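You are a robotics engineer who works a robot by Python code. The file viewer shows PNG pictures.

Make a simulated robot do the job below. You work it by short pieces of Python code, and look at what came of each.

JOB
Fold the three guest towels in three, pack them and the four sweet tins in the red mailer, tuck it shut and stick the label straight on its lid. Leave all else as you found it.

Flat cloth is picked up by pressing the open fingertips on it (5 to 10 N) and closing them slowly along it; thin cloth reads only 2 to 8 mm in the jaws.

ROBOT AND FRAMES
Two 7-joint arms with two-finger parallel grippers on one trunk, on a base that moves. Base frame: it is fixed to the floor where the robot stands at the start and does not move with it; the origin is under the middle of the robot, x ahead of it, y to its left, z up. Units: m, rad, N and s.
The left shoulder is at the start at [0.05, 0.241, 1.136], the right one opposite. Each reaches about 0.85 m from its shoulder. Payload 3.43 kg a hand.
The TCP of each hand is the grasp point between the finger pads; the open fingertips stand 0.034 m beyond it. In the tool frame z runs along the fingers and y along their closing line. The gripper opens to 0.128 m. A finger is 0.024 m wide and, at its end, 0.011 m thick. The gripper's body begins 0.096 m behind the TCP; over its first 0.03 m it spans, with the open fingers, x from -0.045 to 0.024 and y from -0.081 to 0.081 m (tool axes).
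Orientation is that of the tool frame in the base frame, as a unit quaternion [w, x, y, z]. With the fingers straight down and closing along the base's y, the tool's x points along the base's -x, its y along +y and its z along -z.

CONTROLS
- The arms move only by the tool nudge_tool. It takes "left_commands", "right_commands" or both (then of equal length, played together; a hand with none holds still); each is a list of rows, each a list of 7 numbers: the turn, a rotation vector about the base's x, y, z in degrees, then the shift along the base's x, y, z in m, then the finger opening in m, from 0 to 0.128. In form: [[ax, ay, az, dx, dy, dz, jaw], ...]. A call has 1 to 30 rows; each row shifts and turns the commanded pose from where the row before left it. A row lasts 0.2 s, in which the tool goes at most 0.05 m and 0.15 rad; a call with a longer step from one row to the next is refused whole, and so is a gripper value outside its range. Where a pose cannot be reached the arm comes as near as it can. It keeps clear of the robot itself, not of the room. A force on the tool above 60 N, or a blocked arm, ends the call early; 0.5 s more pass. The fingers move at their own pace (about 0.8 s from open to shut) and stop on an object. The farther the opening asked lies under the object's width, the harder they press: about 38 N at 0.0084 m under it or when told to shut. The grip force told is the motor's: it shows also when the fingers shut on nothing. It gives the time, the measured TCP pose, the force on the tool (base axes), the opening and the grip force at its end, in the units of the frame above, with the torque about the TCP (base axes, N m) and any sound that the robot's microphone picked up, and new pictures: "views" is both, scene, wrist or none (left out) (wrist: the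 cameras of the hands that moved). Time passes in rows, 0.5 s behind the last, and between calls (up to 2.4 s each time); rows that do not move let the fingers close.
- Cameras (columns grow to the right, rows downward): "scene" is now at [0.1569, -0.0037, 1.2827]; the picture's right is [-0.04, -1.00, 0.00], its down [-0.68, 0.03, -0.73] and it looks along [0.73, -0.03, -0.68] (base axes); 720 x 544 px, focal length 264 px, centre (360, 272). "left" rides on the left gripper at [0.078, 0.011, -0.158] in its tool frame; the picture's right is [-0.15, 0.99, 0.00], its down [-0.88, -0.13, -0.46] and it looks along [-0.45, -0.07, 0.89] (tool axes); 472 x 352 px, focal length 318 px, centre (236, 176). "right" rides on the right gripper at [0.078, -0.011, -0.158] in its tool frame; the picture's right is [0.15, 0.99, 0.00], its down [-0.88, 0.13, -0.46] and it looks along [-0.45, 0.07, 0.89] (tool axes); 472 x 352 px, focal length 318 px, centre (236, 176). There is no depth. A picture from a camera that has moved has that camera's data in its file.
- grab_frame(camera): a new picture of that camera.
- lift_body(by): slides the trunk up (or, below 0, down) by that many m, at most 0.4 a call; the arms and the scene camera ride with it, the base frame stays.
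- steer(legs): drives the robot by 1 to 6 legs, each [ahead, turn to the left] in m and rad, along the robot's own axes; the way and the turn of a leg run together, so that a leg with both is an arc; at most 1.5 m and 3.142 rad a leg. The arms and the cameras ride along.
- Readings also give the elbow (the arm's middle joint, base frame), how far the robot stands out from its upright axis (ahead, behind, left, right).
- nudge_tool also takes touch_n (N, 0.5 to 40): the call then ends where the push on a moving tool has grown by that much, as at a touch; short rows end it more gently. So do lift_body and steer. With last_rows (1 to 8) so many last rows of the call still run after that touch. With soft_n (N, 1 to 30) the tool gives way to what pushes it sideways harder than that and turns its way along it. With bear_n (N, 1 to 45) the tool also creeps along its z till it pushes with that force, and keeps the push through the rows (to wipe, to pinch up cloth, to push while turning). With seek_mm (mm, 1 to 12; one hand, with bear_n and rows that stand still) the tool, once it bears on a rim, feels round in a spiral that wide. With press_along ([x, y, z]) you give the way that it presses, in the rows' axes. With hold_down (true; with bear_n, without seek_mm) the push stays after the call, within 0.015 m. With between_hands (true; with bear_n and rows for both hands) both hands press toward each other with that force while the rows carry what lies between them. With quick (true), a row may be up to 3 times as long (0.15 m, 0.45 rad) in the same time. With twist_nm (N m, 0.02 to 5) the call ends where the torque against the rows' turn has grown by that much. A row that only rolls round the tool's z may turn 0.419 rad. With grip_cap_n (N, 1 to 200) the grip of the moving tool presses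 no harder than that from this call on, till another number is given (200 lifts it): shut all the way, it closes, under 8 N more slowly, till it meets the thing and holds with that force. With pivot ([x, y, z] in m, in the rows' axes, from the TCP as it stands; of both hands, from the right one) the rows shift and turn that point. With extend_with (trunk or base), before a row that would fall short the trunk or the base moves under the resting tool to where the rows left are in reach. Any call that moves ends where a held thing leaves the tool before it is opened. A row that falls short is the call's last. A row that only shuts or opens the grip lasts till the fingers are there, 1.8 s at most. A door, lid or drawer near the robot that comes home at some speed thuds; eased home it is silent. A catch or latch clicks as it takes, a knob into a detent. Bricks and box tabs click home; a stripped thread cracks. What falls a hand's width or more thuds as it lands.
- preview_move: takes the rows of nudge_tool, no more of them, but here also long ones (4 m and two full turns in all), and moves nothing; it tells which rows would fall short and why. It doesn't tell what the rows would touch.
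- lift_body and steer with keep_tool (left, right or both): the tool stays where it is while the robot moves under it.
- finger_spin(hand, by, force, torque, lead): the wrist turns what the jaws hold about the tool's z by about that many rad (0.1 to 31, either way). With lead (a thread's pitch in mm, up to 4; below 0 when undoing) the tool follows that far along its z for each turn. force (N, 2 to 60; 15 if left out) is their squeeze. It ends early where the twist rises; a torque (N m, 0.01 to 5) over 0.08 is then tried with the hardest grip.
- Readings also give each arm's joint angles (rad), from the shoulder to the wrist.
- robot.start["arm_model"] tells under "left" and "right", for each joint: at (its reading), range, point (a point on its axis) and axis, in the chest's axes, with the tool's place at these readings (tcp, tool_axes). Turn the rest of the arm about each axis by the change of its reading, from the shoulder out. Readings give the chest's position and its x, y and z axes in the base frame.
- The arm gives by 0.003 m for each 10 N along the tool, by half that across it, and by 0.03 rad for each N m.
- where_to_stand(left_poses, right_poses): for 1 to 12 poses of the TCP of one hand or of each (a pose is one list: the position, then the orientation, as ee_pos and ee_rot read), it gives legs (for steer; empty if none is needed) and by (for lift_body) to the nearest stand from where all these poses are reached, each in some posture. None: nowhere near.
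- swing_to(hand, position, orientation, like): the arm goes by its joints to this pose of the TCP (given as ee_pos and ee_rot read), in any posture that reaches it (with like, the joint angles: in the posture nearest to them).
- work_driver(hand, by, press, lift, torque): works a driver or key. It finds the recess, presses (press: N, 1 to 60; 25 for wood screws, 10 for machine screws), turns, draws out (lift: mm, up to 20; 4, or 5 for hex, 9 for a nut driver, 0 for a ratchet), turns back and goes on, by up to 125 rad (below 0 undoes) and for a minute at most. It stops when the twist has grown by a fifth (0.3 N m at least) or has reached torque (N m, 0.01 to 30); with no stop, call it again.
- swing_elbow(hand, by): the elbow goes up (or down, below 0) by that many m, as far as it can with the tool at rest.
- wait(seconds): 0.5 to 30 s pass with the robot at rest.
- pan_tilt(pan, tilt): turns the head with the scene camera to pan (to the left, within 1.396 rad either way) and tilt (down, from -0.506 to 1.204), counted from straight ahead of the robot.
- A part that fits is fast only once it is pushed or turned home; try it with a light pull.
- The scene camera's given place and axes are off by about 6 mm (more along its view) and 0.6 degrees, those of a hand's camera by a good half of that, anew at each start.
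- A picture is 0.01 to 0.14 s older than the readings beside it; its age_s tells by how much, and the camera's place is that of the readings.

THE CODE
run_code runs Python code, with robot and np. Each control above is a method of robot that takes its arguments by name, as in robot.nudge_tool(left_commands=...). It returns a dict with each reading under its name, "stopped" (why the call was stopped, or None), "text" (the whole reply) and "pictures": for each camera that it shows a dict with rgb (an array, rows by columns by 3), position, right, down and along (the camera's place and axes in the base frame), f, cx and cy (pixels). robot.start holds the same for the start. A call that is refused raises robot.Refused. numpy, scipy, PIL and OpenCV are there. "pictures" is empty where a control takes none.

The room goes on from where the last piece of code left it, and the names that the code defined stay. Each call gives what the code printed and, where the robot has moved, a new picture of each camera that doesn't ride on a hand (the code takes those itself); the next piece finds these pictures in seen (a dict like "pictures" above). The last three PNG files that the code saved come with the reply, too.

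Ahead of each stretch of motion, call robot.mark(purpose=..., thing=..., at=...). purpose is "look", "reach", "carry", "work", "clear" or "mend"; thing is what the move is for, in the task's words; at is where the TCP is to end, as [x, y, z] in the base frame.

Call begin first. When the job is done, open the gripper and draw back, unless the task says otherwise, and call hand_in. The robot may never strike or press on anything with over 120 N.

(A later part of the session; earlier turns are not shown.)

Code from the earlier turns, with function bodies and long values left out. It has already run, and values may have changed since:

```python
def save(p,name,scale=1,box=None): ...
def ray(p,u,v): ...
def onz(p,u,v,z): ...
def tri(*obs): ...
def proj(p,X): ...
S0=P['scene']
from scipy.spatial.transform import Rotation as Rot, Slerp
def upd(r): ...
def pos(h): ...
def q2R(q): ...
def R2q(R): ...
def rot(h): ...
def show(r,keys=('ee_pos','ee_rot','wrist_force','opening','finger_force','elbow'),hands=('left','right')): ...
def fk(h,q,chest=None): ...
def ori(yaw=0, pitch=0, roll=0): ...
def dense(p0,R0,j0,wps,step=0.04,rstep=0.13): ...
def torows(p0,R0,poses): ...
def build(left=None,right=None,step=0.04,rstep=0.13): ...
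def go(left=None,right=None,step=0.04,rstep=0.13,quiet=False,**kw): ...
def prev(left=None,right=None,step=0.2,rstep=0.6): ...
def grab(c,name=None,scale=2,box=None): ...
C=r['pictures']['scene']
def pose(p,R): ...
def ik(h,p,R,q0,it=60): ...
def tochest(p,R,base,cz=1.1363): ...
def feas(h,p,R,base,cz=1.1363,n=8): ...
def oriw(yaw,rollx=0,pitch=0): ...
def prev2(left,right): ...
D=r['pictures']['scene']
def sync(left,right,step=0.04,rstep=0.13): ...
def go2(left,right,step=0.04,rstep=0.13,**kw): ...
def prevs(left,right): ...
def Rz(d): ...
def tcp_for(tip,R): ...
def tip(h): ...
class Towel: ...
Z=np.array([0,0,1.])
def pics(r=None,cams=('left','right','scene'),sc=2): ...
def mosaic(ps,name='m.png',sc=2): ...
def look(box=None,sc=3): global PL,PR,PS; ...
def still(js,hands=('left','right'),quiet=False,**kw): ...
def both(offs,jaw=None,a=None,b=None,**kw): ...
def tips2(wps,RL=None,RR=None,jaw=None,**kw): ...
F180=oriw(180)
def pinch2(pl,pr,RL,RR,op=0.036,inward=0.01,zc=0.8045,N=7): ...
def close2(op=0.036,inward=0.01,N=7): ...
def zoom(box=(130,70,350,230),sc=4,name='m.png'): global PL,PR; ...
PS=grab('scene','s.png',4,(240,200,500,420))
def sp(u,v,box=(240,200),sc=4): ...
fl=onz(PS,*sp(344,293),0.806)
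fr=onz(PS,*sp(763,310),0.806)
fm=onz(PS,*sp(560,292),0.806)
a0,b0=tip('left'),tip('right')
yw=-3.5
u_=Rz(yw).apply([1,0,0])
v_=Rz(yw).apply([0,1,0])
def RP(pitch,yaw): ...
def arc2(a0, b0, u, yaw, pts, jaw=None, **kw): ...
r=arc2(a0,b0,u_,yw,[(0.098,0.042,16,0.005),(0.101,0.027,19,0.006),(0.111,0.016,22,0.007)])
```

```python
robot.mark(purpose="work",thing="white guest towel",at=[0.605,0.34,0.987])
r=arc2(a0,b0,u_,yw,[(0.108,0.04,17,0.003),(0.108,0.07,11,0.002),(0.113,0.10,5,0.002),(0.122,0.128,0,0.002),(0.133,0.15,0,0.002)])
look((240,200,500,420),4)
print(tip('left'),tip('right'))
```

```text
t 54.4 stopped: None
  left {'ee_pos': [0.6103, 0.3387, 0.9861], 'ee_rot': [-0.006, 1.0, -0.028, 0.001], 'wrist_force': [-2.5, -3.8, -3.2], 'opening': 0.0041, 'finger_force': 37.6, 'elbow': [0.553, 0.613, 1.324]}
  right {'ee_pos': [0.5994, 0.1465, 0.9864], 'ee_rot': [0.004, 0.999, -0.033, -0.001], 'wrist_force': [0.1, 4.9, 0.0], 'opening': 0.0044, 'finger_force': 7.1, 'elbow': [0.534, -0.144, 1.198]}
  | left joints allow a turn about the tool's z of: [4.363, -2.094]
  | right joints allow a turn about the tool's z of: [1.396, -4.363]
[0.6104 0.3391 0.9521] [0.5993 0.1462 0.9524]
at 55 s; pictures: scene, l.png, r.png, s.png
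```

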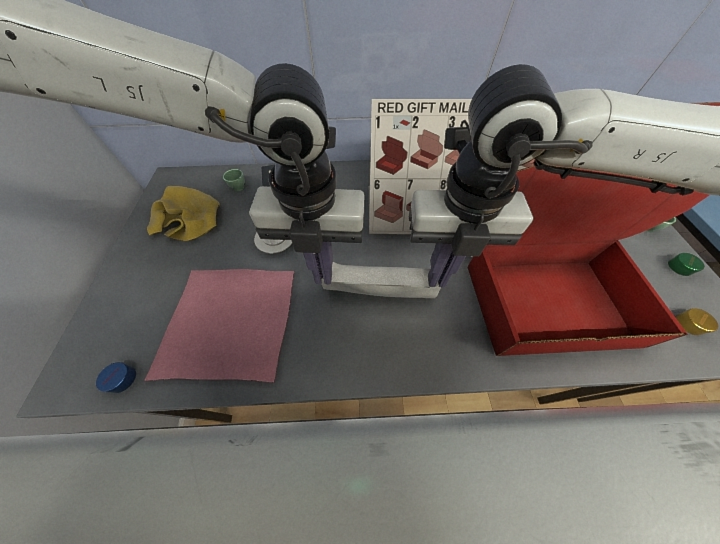

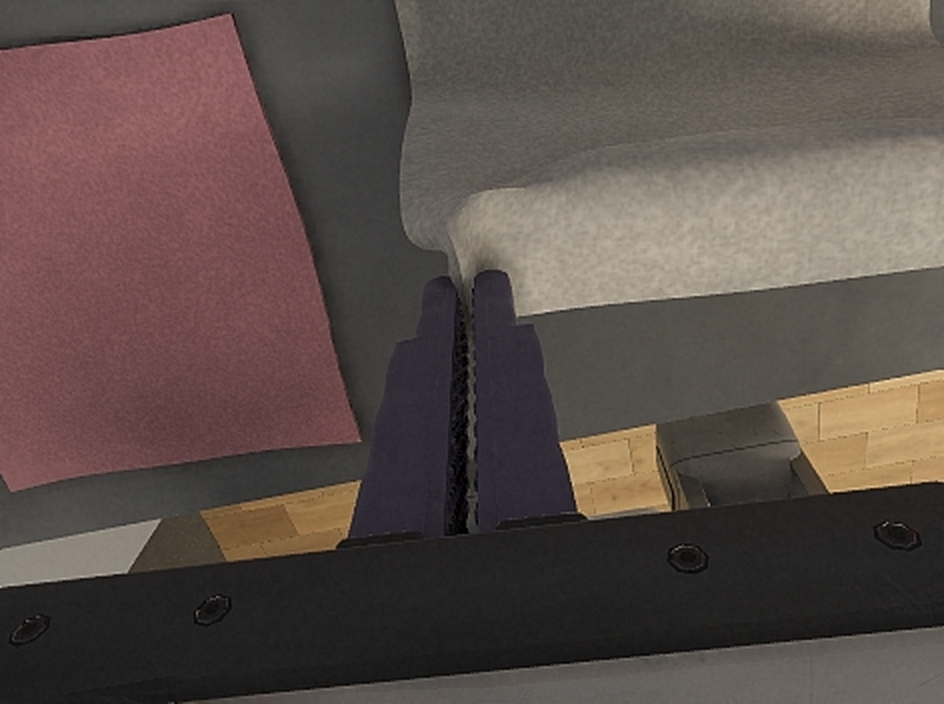

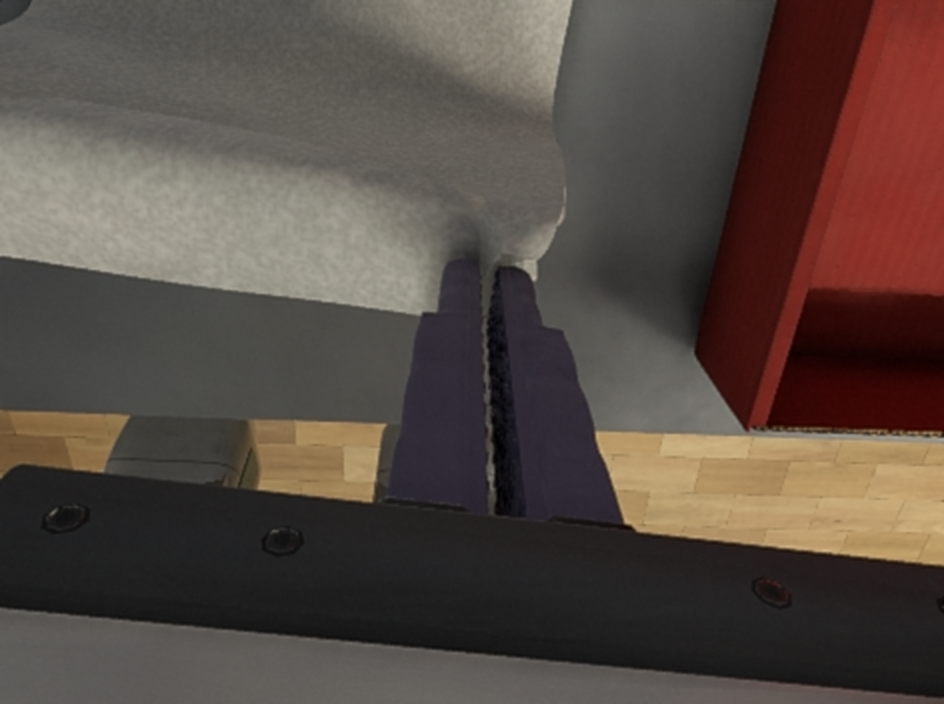

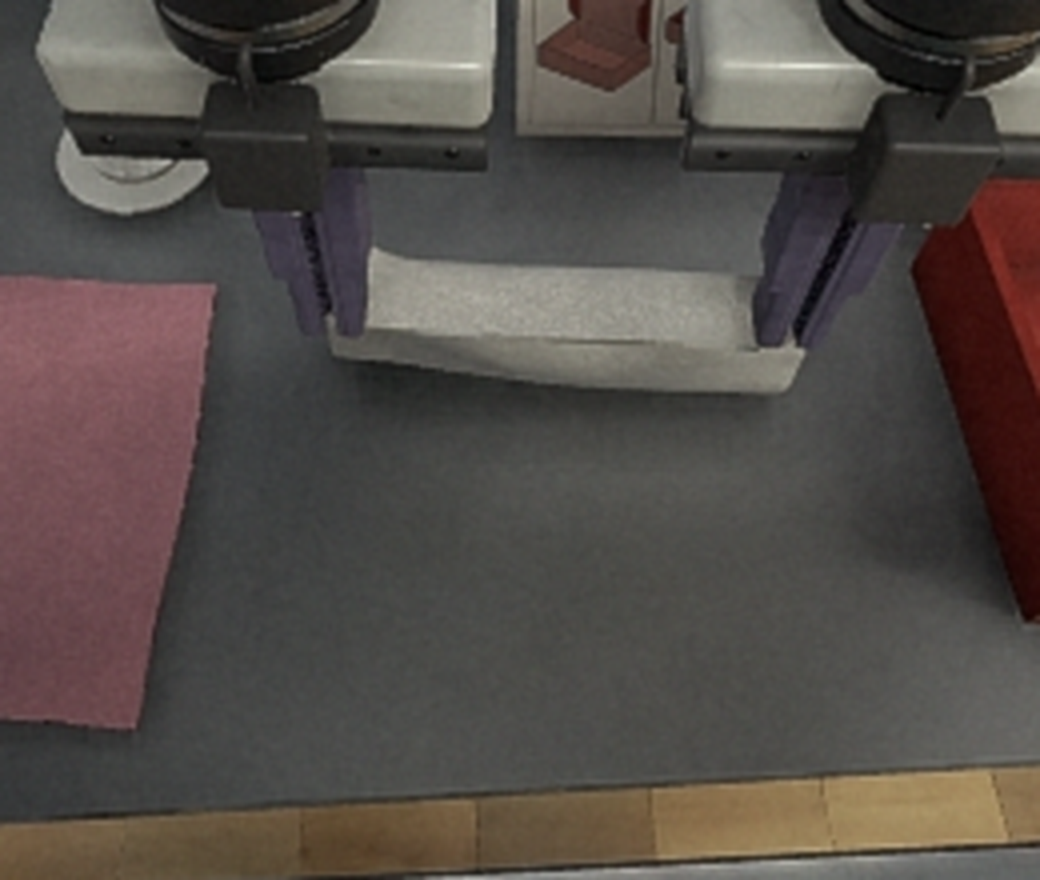

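```python
for u,v in [(335,355),(450,372),(560,385),(680,391),(788,393)]:
    print(onz(PS,*sp(u,v),0.812))
for n,X in (('fl',fl),('fm',fm),('fr',fr)): print(n,proj(PL,X)*2,proj(PR,X)*2)
print(onz(PL,206,48,0.812),onz(PR,277,62,0.812))
```

```text
[0.6697 0.3579 0.812 ]
[0.6569 0.2921 0.812 ]
[0.6468 0.2303 0.812 ]
[0.6412 0.1632 0.812 ]
[0.6382 0.1028 0.812 ]
fl [394.7729 -22.3646] [   5.9412 -116.7083]
fm [680.8611 -83.8255] [308.967  -79.2401]
fr [ 963.3544 -107.8233] [571.0201 -12.486 ]
[0.6652 0.3593 0.812 ] [0.6372 0.1054 0.812 ]
at 55 s; pictures: none, as the robot has not moved
```

```python
robot.mark(purpose="work",thing="white guest towel",at=[0.665,0.335,0.91])
r=arc2(a0,b0,u_,yw,[(0.131,0.134,0,0.001),(0.143,0.114,0,0.001),(0.166,0.094,0,0.001),(0.19,0.072,0,0.001)])
look((240,200,500,420),4)
print(tip('left'),tip('right'))
```

```text
t 56.2 stopped: None
  left {'ee_pos': [0.667, 0.3345, 0.9096], 'ee_rot': [-0.002, 1.0, -0.031, 0.002], 'wrist_force': [-2.8, -0.9, 0.0], 'opening': 0.0041, 'finger_force': 38.1, 'elbow': [0.574, 0.592, 1.269]}
  right {'ee_pos': [0.6565, 0.144, 0.9089], 'ee_rot': [0.004, 0.999, -0.032, 0.001], 'wrist_force': [-0.8, 2.8, 0.0], 'opening': 0.0043, 'finger_force': 5.5, 'elbow': [0.538, -0.131, 1.163]}
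  | left joints allow a turn about the tool's z of: [4.189, -1.92]
  | right joints allow a turn about the tool's z of: [1.745, -4.189]
[0.6671 0.3346 0.8756] [0.6566 0.1437 0.8749]
at 57 s; pictures: scene, l.png, r.png, s.png
```

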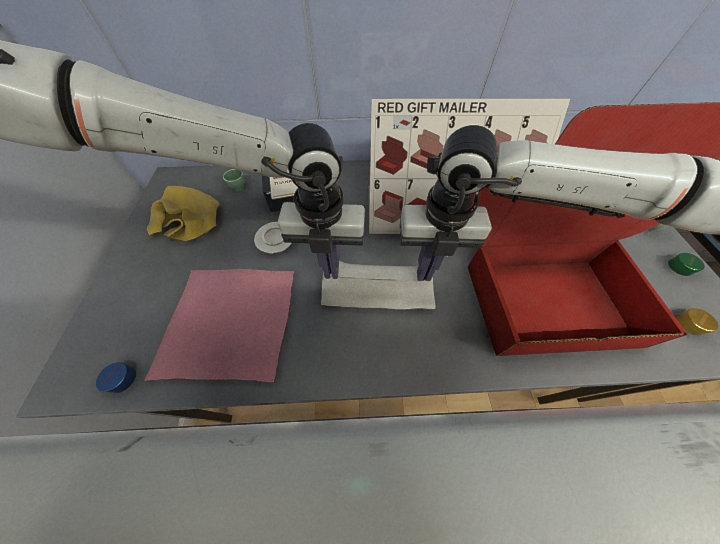

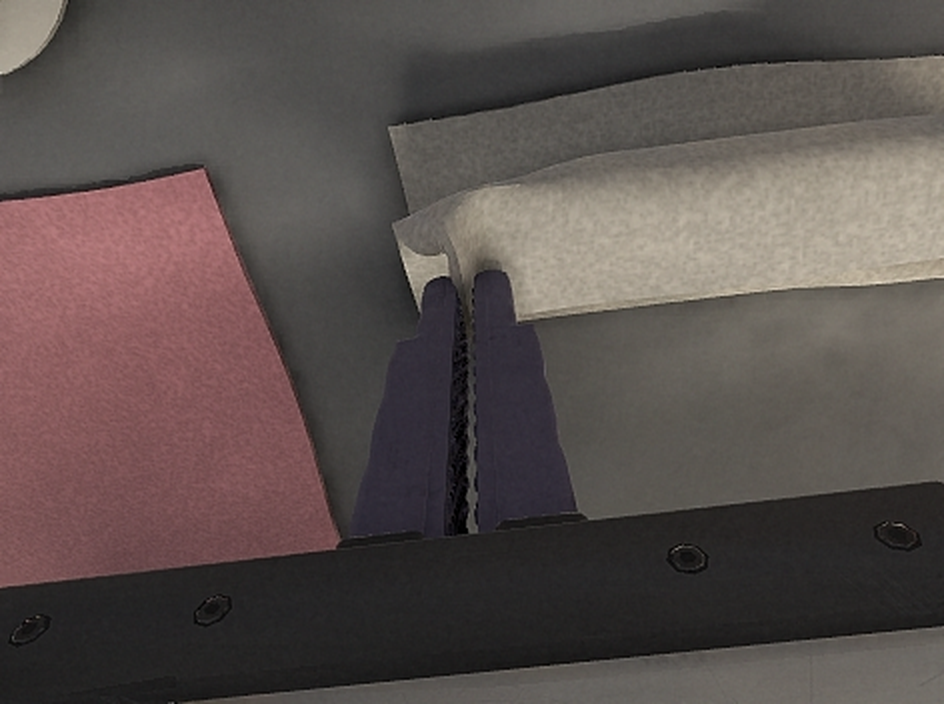

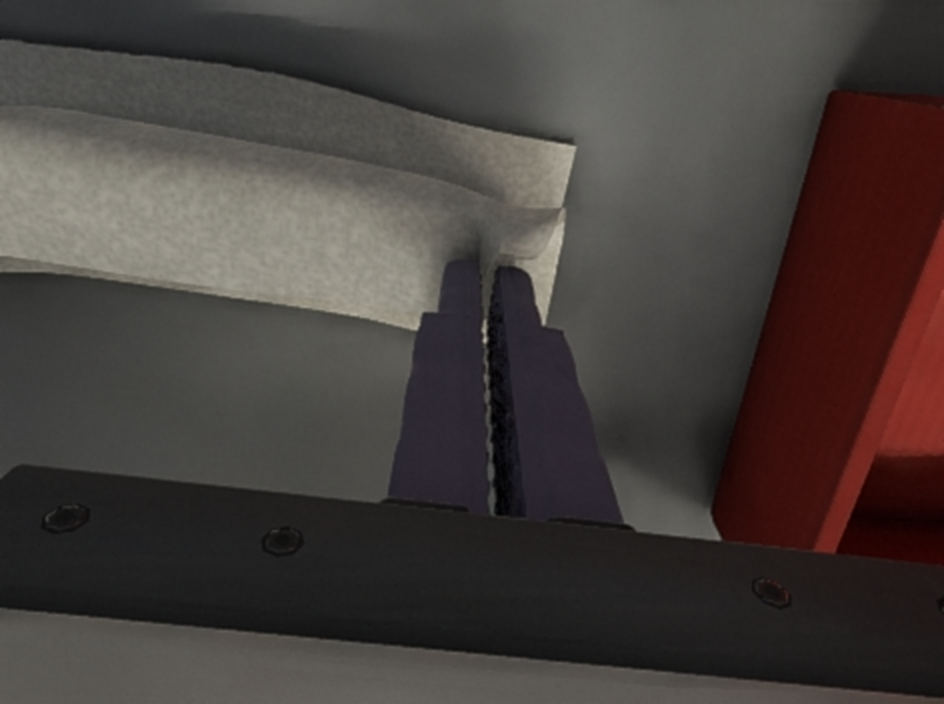

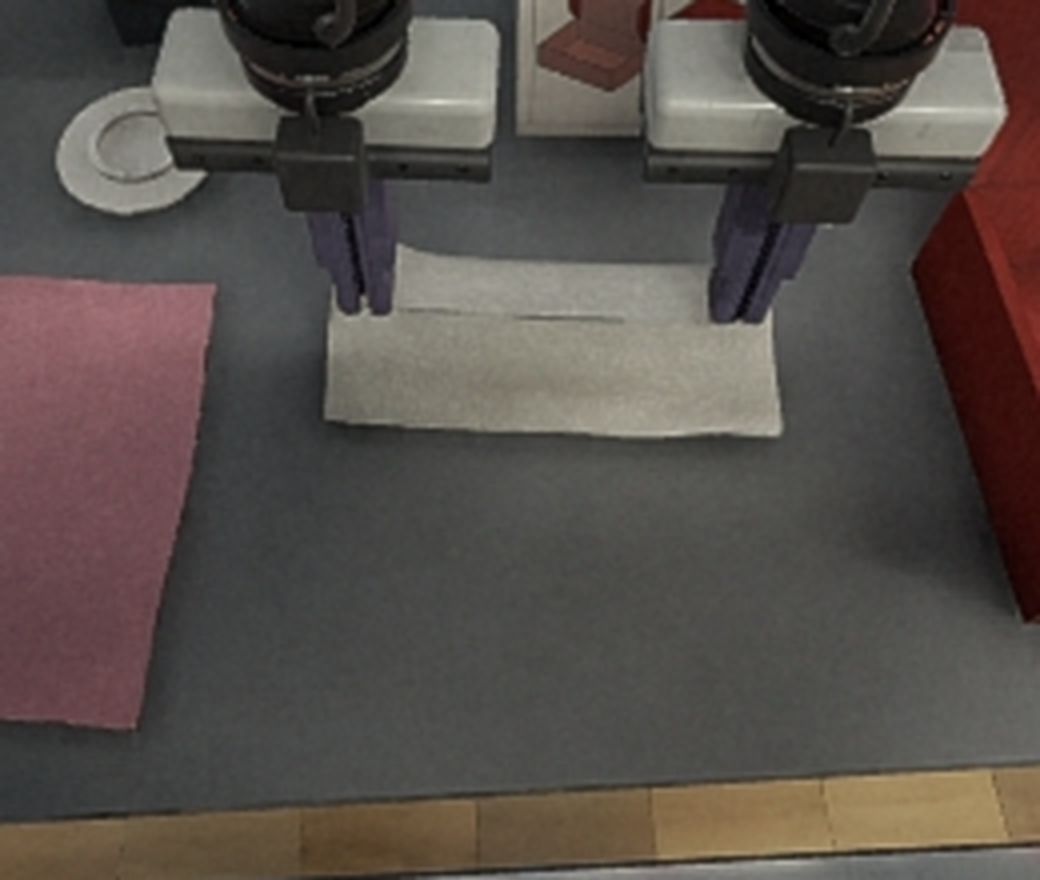

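```python
for u,v in [(326,418),(560,432),(780,435)]: print('fold',onz(PS,*sp(u,v),0.810))
print('far',onz(PL,194,63.5,0.806),onz(PL,380,32,0.806),onz(PR,288,73,0.806),onz(PR,100,31,0.806))
print(onz(PL,400,142,0.81),onz(PR,50,138,0.81))
```

```text
fold [0.631  0.3613 0.81  ]
fold [0.6188 0.2321 0.81  ]
fold [0.6137 0.1114 0.81  ]
far [0.7181 0.3575 0.806 ] [0.7107 0.2146 0.806 ] [0.6965 0.103  0.806 ] [0.7153 0.2482 0.806 ]
[0.6193 0.2    0.81  ] [0.6278 0.2985 0.81  ]
at 57 s; pictures: none, as the robot has not moved
```

```python
robot.mark(purpose="work",thing="white guest towel",at=[0.64,0.335,0.853])
r=arc2(a0,b0,u_,yw,[(0.198,0.056,0,0.001),(0.192,0.040,0,0.001),(0.177,0.026,0,0.001),(0.163,0.016,0,0.001)])
look((240,200,500,420),4)
print(tip('left'),tip('right'))
```

```text
t 57.8 stopped: None
  left {'ee_pos': [0.6397, 0.3356, 0.8523], 'ee_rot': [-0.001, 1.0, -0.031, 0.0], 'wrist_force': [0.1, -1.0, 0.8], 'opening': 0.0041, 'finger_force': 38.2, 'elbow': [0.579, 0.584, 1.245]}
  right {'ee_pos': [0.6295, 0.1467, 0.8522], 'ee_rot': [0.002, 0.999, -0.032, 0.003], 'wrist_force': [1.0, 0.3, -0.3], 'opening': 0.0041, 'finger_force': 5.4, 'elbow': [0.53, -0.132, 1.136]}
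  | left joints allow a turn about the tool's z of: [4.363, -1.745]
  | right joints allow a turn about the tool's z of: [1.745, -4.363]
[0.6397 0.3357 0.8183] [0.6297 0.1466 0.8182]
at 58 s; pictures: scene, l.png, r.png, s.png
```

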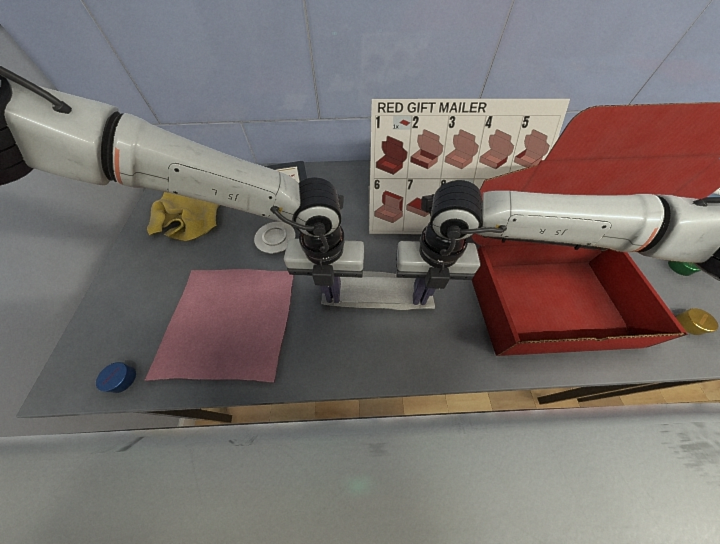

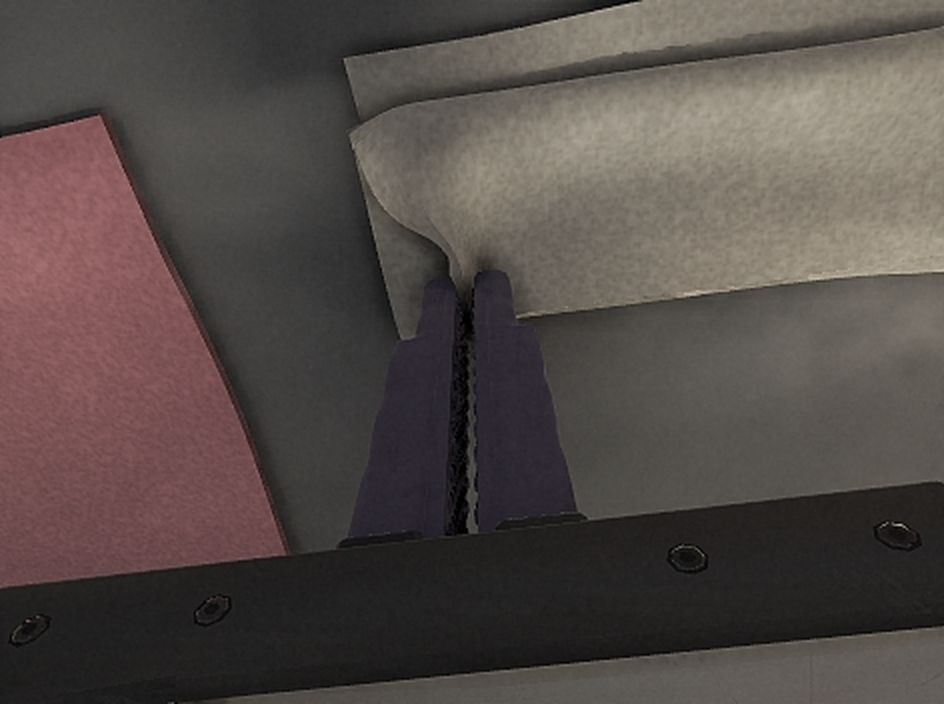

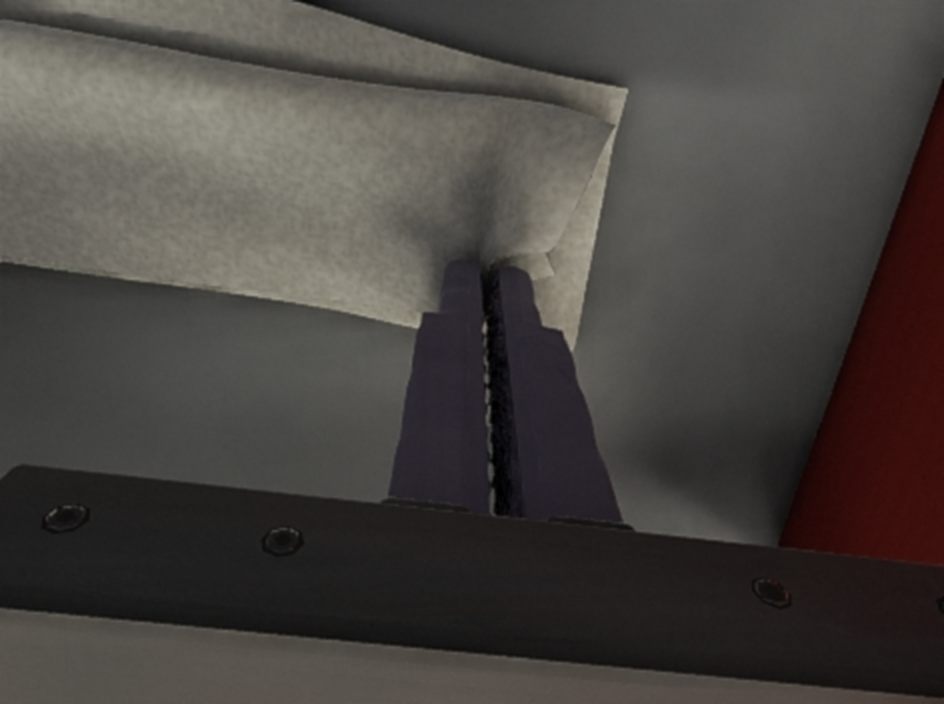

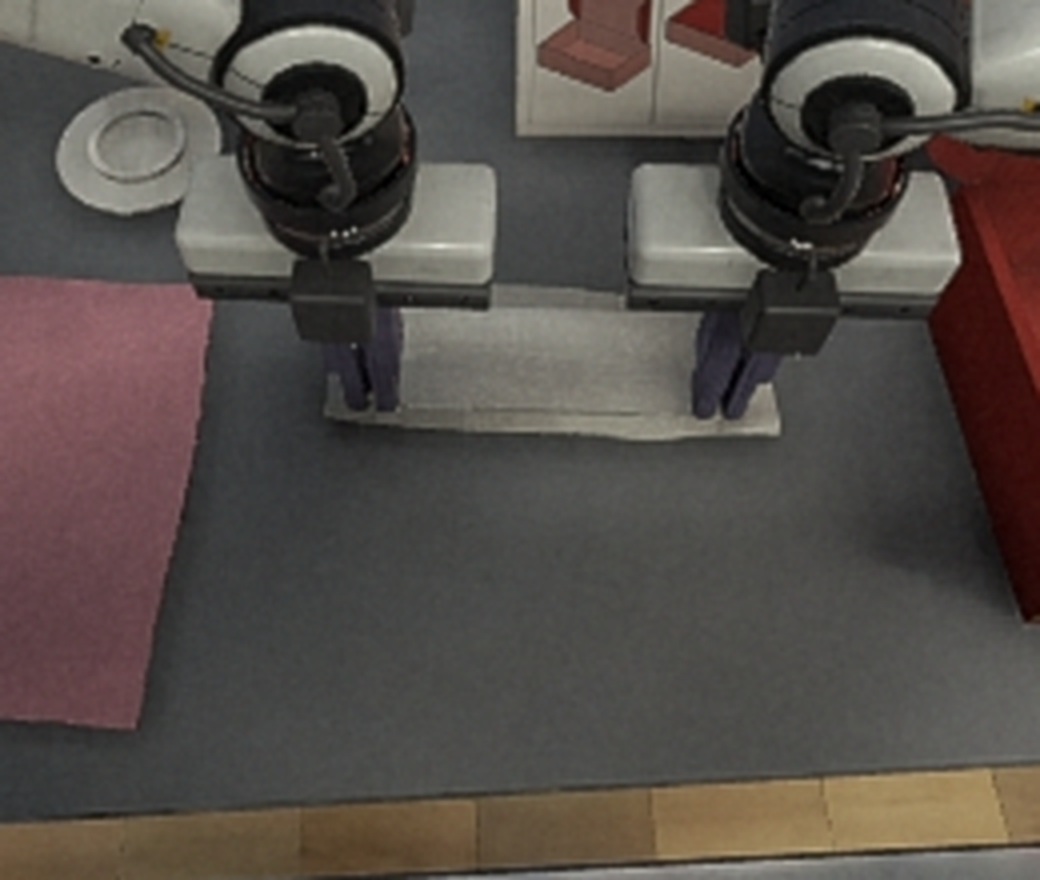

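```python
robot.mark(purpose="clear",thing="white guest towel",at=[0.666,0.333,0.875])
r=still([0.04],quiet=True)
RF=RP(0,-3.5)
r=tips2([([0.642,0.336,0.834],[0.632,0.146,0.834],1),([0.666,0.331,0.843],[0.654,0.138,0.843],1)],RF,RF)
look((240,200,500,420),4)
```

```text
t 59.6 stopped: None
  left {'ee_pos': [0.6661, 0.3308, 0.8777], 'ee_rot': [-0.001, 1.0, -0.031, -0.002], 'wrist_force': [-2.0, 0.6, -1.9], 'opening': 0.0399, 'finger_force': 0.1, 'elbow': [0.578, 0.582, 1.253]}
  right {'ee_pos': [0.6535, 0.1378, 0.8775], 'ee_rot': [-0.003, 0.999, -0.032, -0.003], 'wrist_force': [0.5, -0.7, 0.5], 'opening': 0.0401, 'finger_force': 0.0, 'elbow': [0.531, -0.135, 1.148]}
  | left joints allow a turn about the tool's z of: [4.189, -1.745]
  | right joints allow a turn about the tool's z of: [1.745, -4.189]
at 60 s; pictures: scene, l.png, r.png, s.png
```

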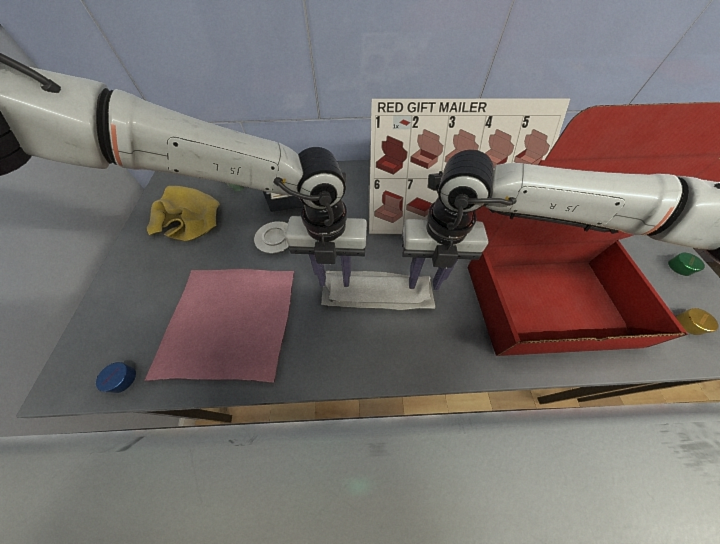

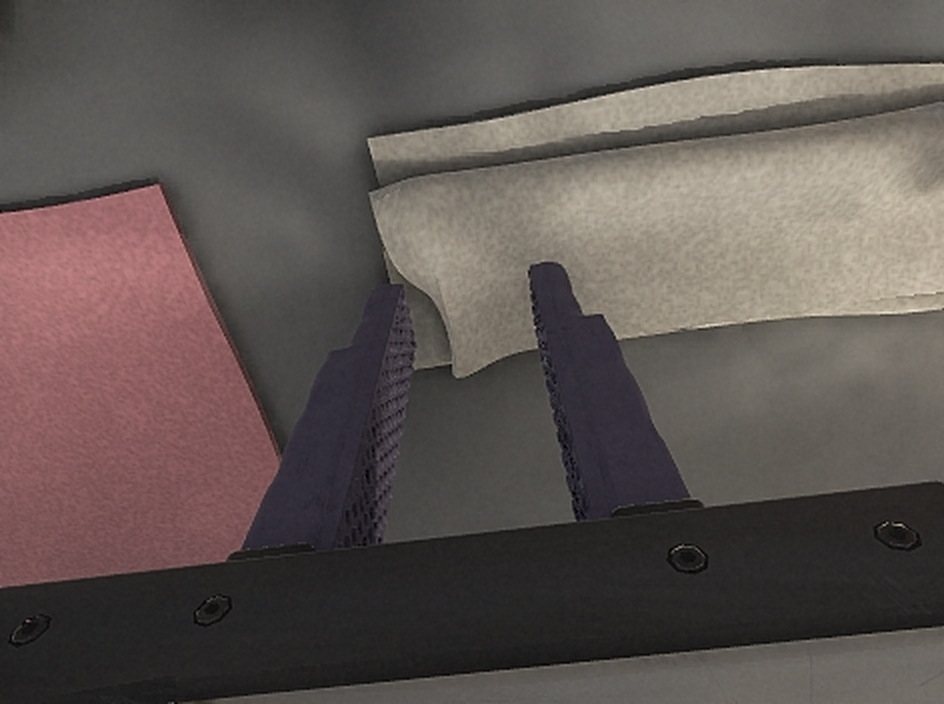

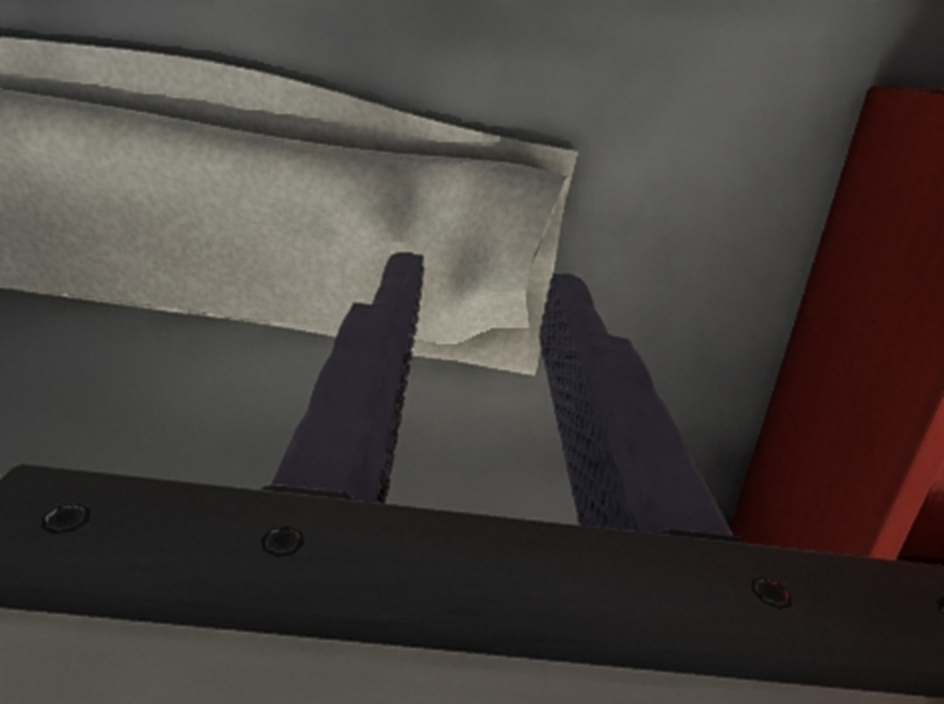

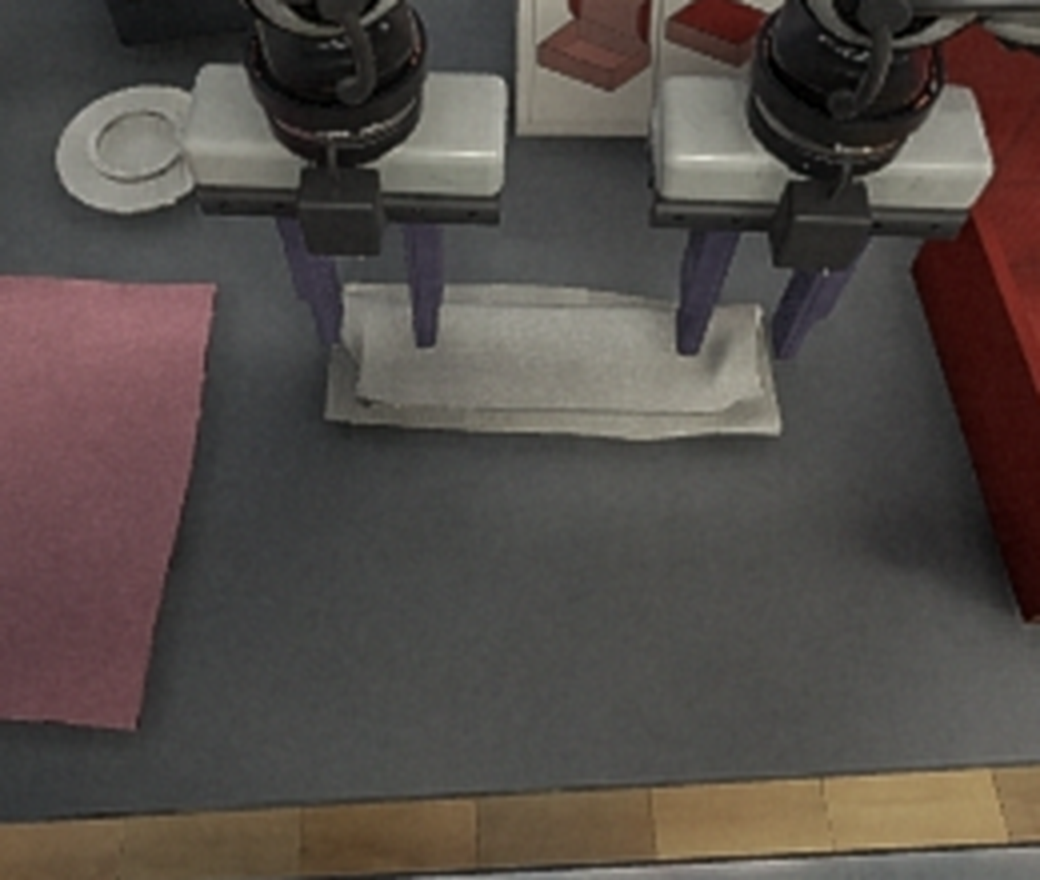

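```python
def fix(p,c):
    p=dict(p)
    if c=='right':
        p['position']=np.array(p['position'])-np.array(p['right'])*0.0035; p['cx']=p['cx']+2
    return p
def grab(c,name=None,scale=2,box=None):
    p=fix(robot.grab_frame(camera=c)['pictures'][c],c)
    if name: save(p,name,scale,box)
    return p
PRf=fix(PR,'right')
print('L end',onz(PL,184,69,0.806),onz(PL,193,130,0.808),onz(PL,207,184,0.81))
print('R end',onz(PRf,288.5,75.5,0.806),onz(PRf,277,130,0.808),onz(PRf,267.5,187,0.81))
save(PS,'s.png',4,(450,200,720,400))
save(S0,'a.png',5,(335,210,515,330))
```

```text
L end [0.7177 0.3565 0.806 ] [0.6743 0.3619 0.808 ] [0.6282 0.3627 0.81  ]
R end [0.6952 0.1079 0.806 ] [0.6555 0.1107 0.808 ] [0.607  0.1121 0.81  ]
at 60 s; pictures: s.png, a.png
```

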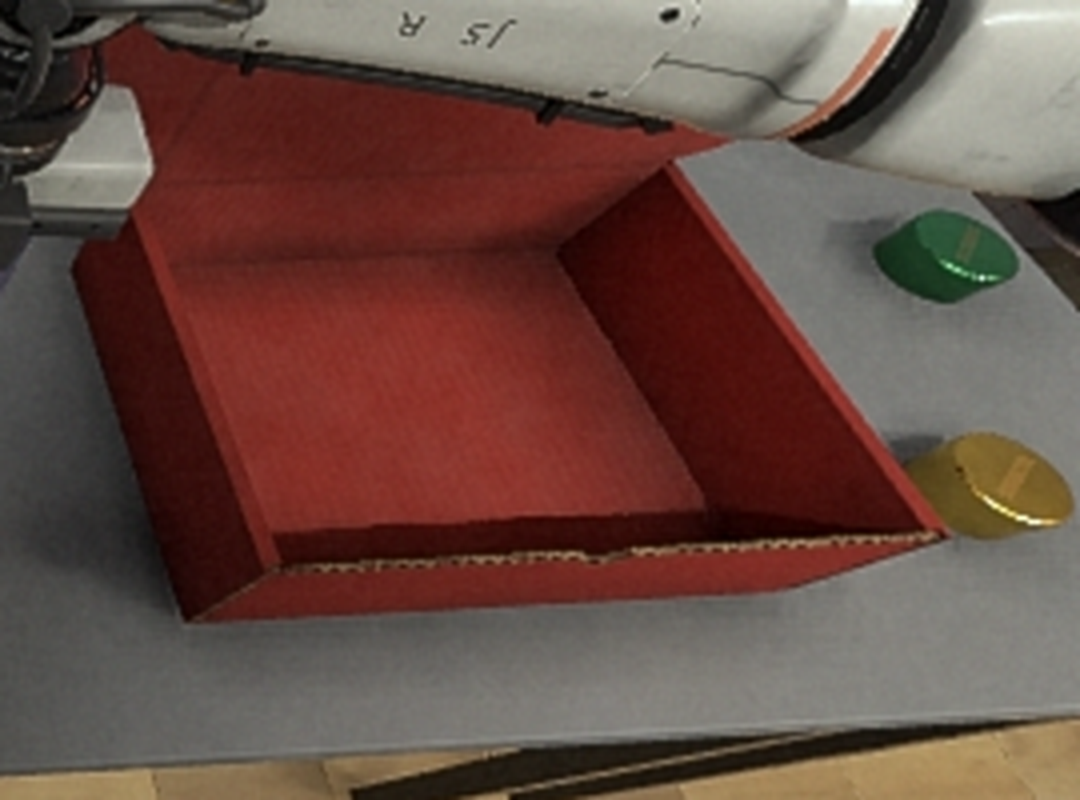

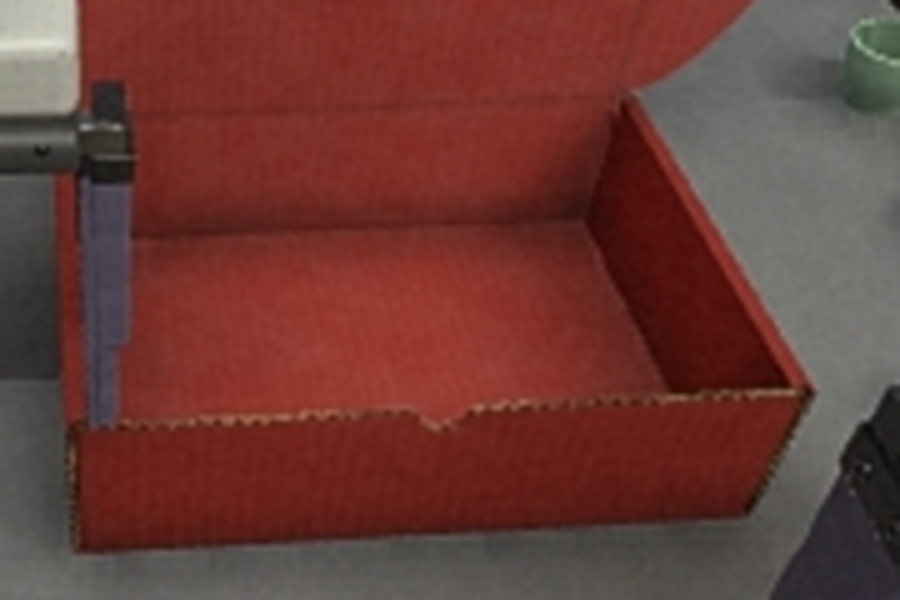

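```python
f1=lambda u,v:(450+u/4,200+v/4); f0=lambda u,v:(335+u/5,210+v/5); fc=lambda u,v:(u/2,v/2)
print('NR top',tri((PS,*f1(948,537)),(S0,*f0(815,392)),(C,*fc(1363,860))))
print('NR bot',tri((PS,*f1(787,590)),(S0,*f0(748,513)),(C,*fc(1292,906))))
print('FR top',tri((PS,*f1(676,160)),(S0,*f0(634,92)),(C,*fc(1262,656))))
print('FR floor in',tri((PS,*f1(556,251)),(S0,*f0(587,220)),(C,*fc(1211,705))))
print('NL top',tri((PS,*f1(268,570)),(S0,*f0(70,425)),(C,*fc(922,714))))
print('NL bot',tri((PS,*f1(187,622)),(S0,*f0(76,552)),(C,*fc(906,763))))
print('notch',tri((PS,*f1(600,562)),(S0,*f0(440,430)),(C,*fc(1113,785))))
print('green top',tri((PS,*f1(967,245)),(S0,533.5,248.5)))
print('gold top',onz(PS,*f1(1015,480),0.83))
print('blue top',tri((PS,112,375),(D,190,386),(C,193,282)))
```

```text
NR top (array([ 0.517 , -0.3027,  0.8868]), [0.0001, 0.0007, 0.0007])
NR bot (array([ 0.5158, -0.3004,  0.8091]), [0.0013, 0.0002, 0.0013])
FR top (array([ 0.7293, -0.2964,  0.891 ]), [0.0004, 0.001, 0.0013])
FR floor in (array([ 0.7264, -0.2897,  0.8087]), [0.0004, 0.0009, 0.0011])
NL top (array([0.5111, 0.0041, 0.8858]), [0.0001, 0.0019, 0.0019])
NL bot (array([0.5111, 0.0035, 0.8042]), [0.0007, 0.0005, 0.0006])
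notch (array([ 0.5118, -0.1487,  0.8785]), [0.0012, 0.0012, 0.0003])
green top (array([ 0.705 , -0.501 ,  0.8371]), [0.0003, 0.0003])
gold top [ 0.5637 -0.4317  0.83  ]
blue top (array([0.4885, 0.7396, 0.8288]), [0.0013, 0.0023, 0.001])
at 60 s; pictures: none, as the robot has not moved
```

```python
def RPR(pitch,yaw,roll): return Rz(yaw)*Rot.from_euler('x',roll,degrees=True)*Rot.from_euler('y',pitch,degrees=True)*F180
RLc,RRc=RPR(0,-3.5,-6),RPR(0,-3.5,6)
pl=np.array([0.670,0.343,0]);pr=np.array([0.654,0.129,0])
robot.mark(purpose="reach",thing="folded white guest towel",at=[0.67,0.346,0.84])
r=go2([(tcp_for(pl+Z*0.826,RLc),RLc,0.042,1)],[(tcp_for(pr+Z*0.826,RRc),RRc,0.042,1)],quiet=True)
r=pinch2(pl,pr,RLc,RRc,op=0.042,zc=0.809,N=9)
zoom()
```

```text
contact [-1.9, 1.8, 3.1] [-1.1, -1.2, 1.8] [0.6701 0.3423 0.8098] [0.6538 0.129  0.8096]
bear [-0.8, 1.5, 7.4] [-0.6, -1.9, 5.6] [0.6702 0.3421 0.8073] [0.654  0.1294 0.8064]
at 63 s; pictures: scene, m.png
```

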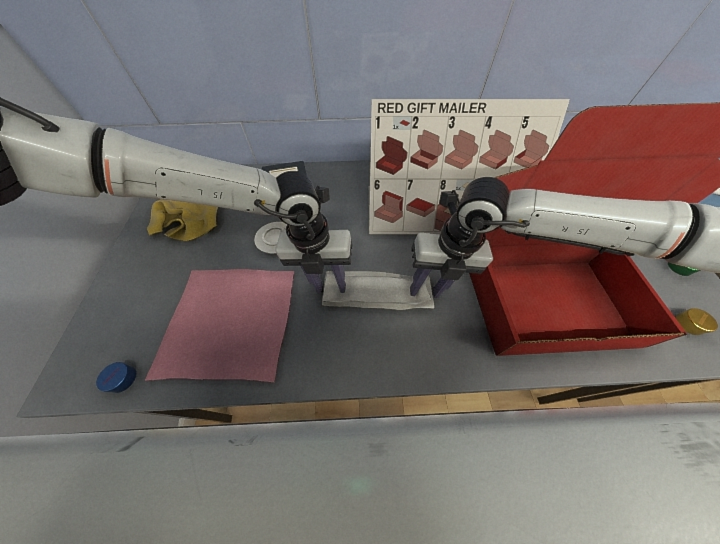

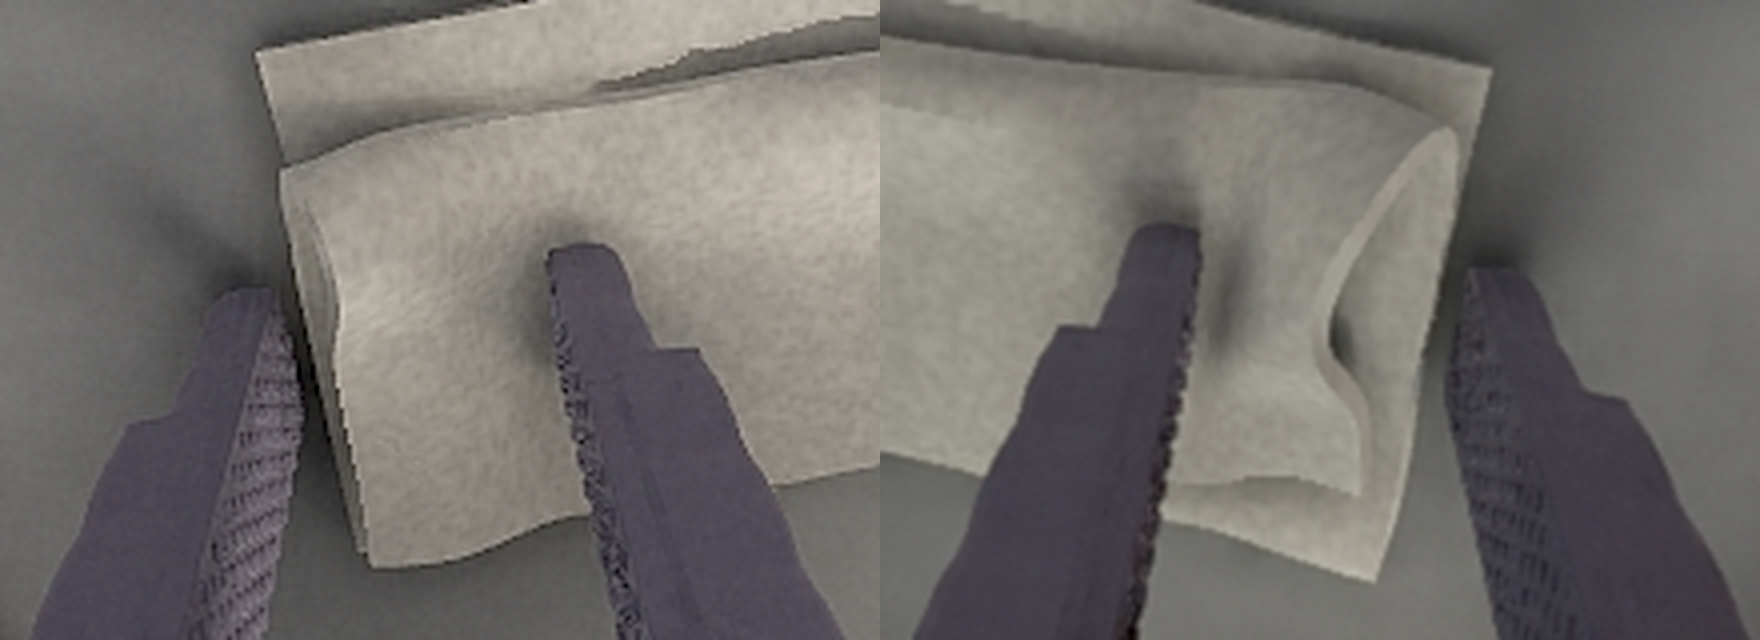

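```python
robot.mark(purpose="reach",thing="folded white guest towel",at=[0.67,0.331,0.84])
r=still([0.042]*2,bear_n=9,quiet=True); print(r['left_wrist_force'],r['right_wrist_force'],tip('left'),tip('right'))
r=close2(op=0.042,inward=0.014,N=9)
zoom(box=(110,40,370,240),sc=3,name='a.png')
a0,b0=tip('left'),tip('right')
if r['left_opening']>0.002 and r['right_opening']>0.002:
    robot.mark(purpose="carry",thing="folded white guest towel",at=[0.66,0.33,0.885])
    r=tips2([(a0+Z*0.012,b0+Z*0.012,1),(a0+[-0.008,0,0.04],b0+[-0.008,0,0.04],1)],RLc,RRc)
    zoom(box=(110,40,370,240),sc=3,name='b.png')
    PS=grab('scene','s.png',4,(240,200,500,420))
```

```text
[-1.0, 1.7, 7.6] [-1.3, -2.2, 8.5] [0.6701 0.3421 0.8071] [0.6541 0.1296 0.8056]
t 66.2 stopped: None
  left {'ee_pos': [0.6697, 0.3307, 0.8426], 'wrist_force': [-1.7, 0.2, 8.3], 'opening': 0.0083, 'finger_force': 32.6}
  right {'ee_pos': [0.6548, 0.1407, 0.8409], 'wrist_force': [0.3, -0.2, 9.5], 'opening': 0.0105, 'finger_force': 35.1}
  | left joints allow a turn about the tool's z of: [4.189, -1.92]
  | right joints allow a turn about the tool's z of: [1.92, -4.189]
t 67.1 stopped: None
  left {'ee_pos': [0.661, 0.3313, 0.8779], 'ee_rot': [0.048, 0.998, -0.029, -0.001], 'wrist_force': [-0.9, -1.6, -0.7], 'opening': 0.0071, 'finger_force': 28.5, 'elbow': [0.573, 0.608, 1.247]}
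  right {'ee_pos': [0.646, 0.1402, 0.8759], 'ee_rot': [-0.051, 0.998, -0.03, 0.0], 'wrist_force': [0.0, 1.4, -0.7], 'opening': 0.0099, 'finger_force': 32.7, 'elbow': [0.516, -0.154, 1.146]}
  | left joints allow a turn about the tool's z of: [4.189, -1.745]
  | right joints allow a turn about the tool's z of: [1.745, -4.189]
at 67 s; pictures: scene, a.png, b.png, s.png
```

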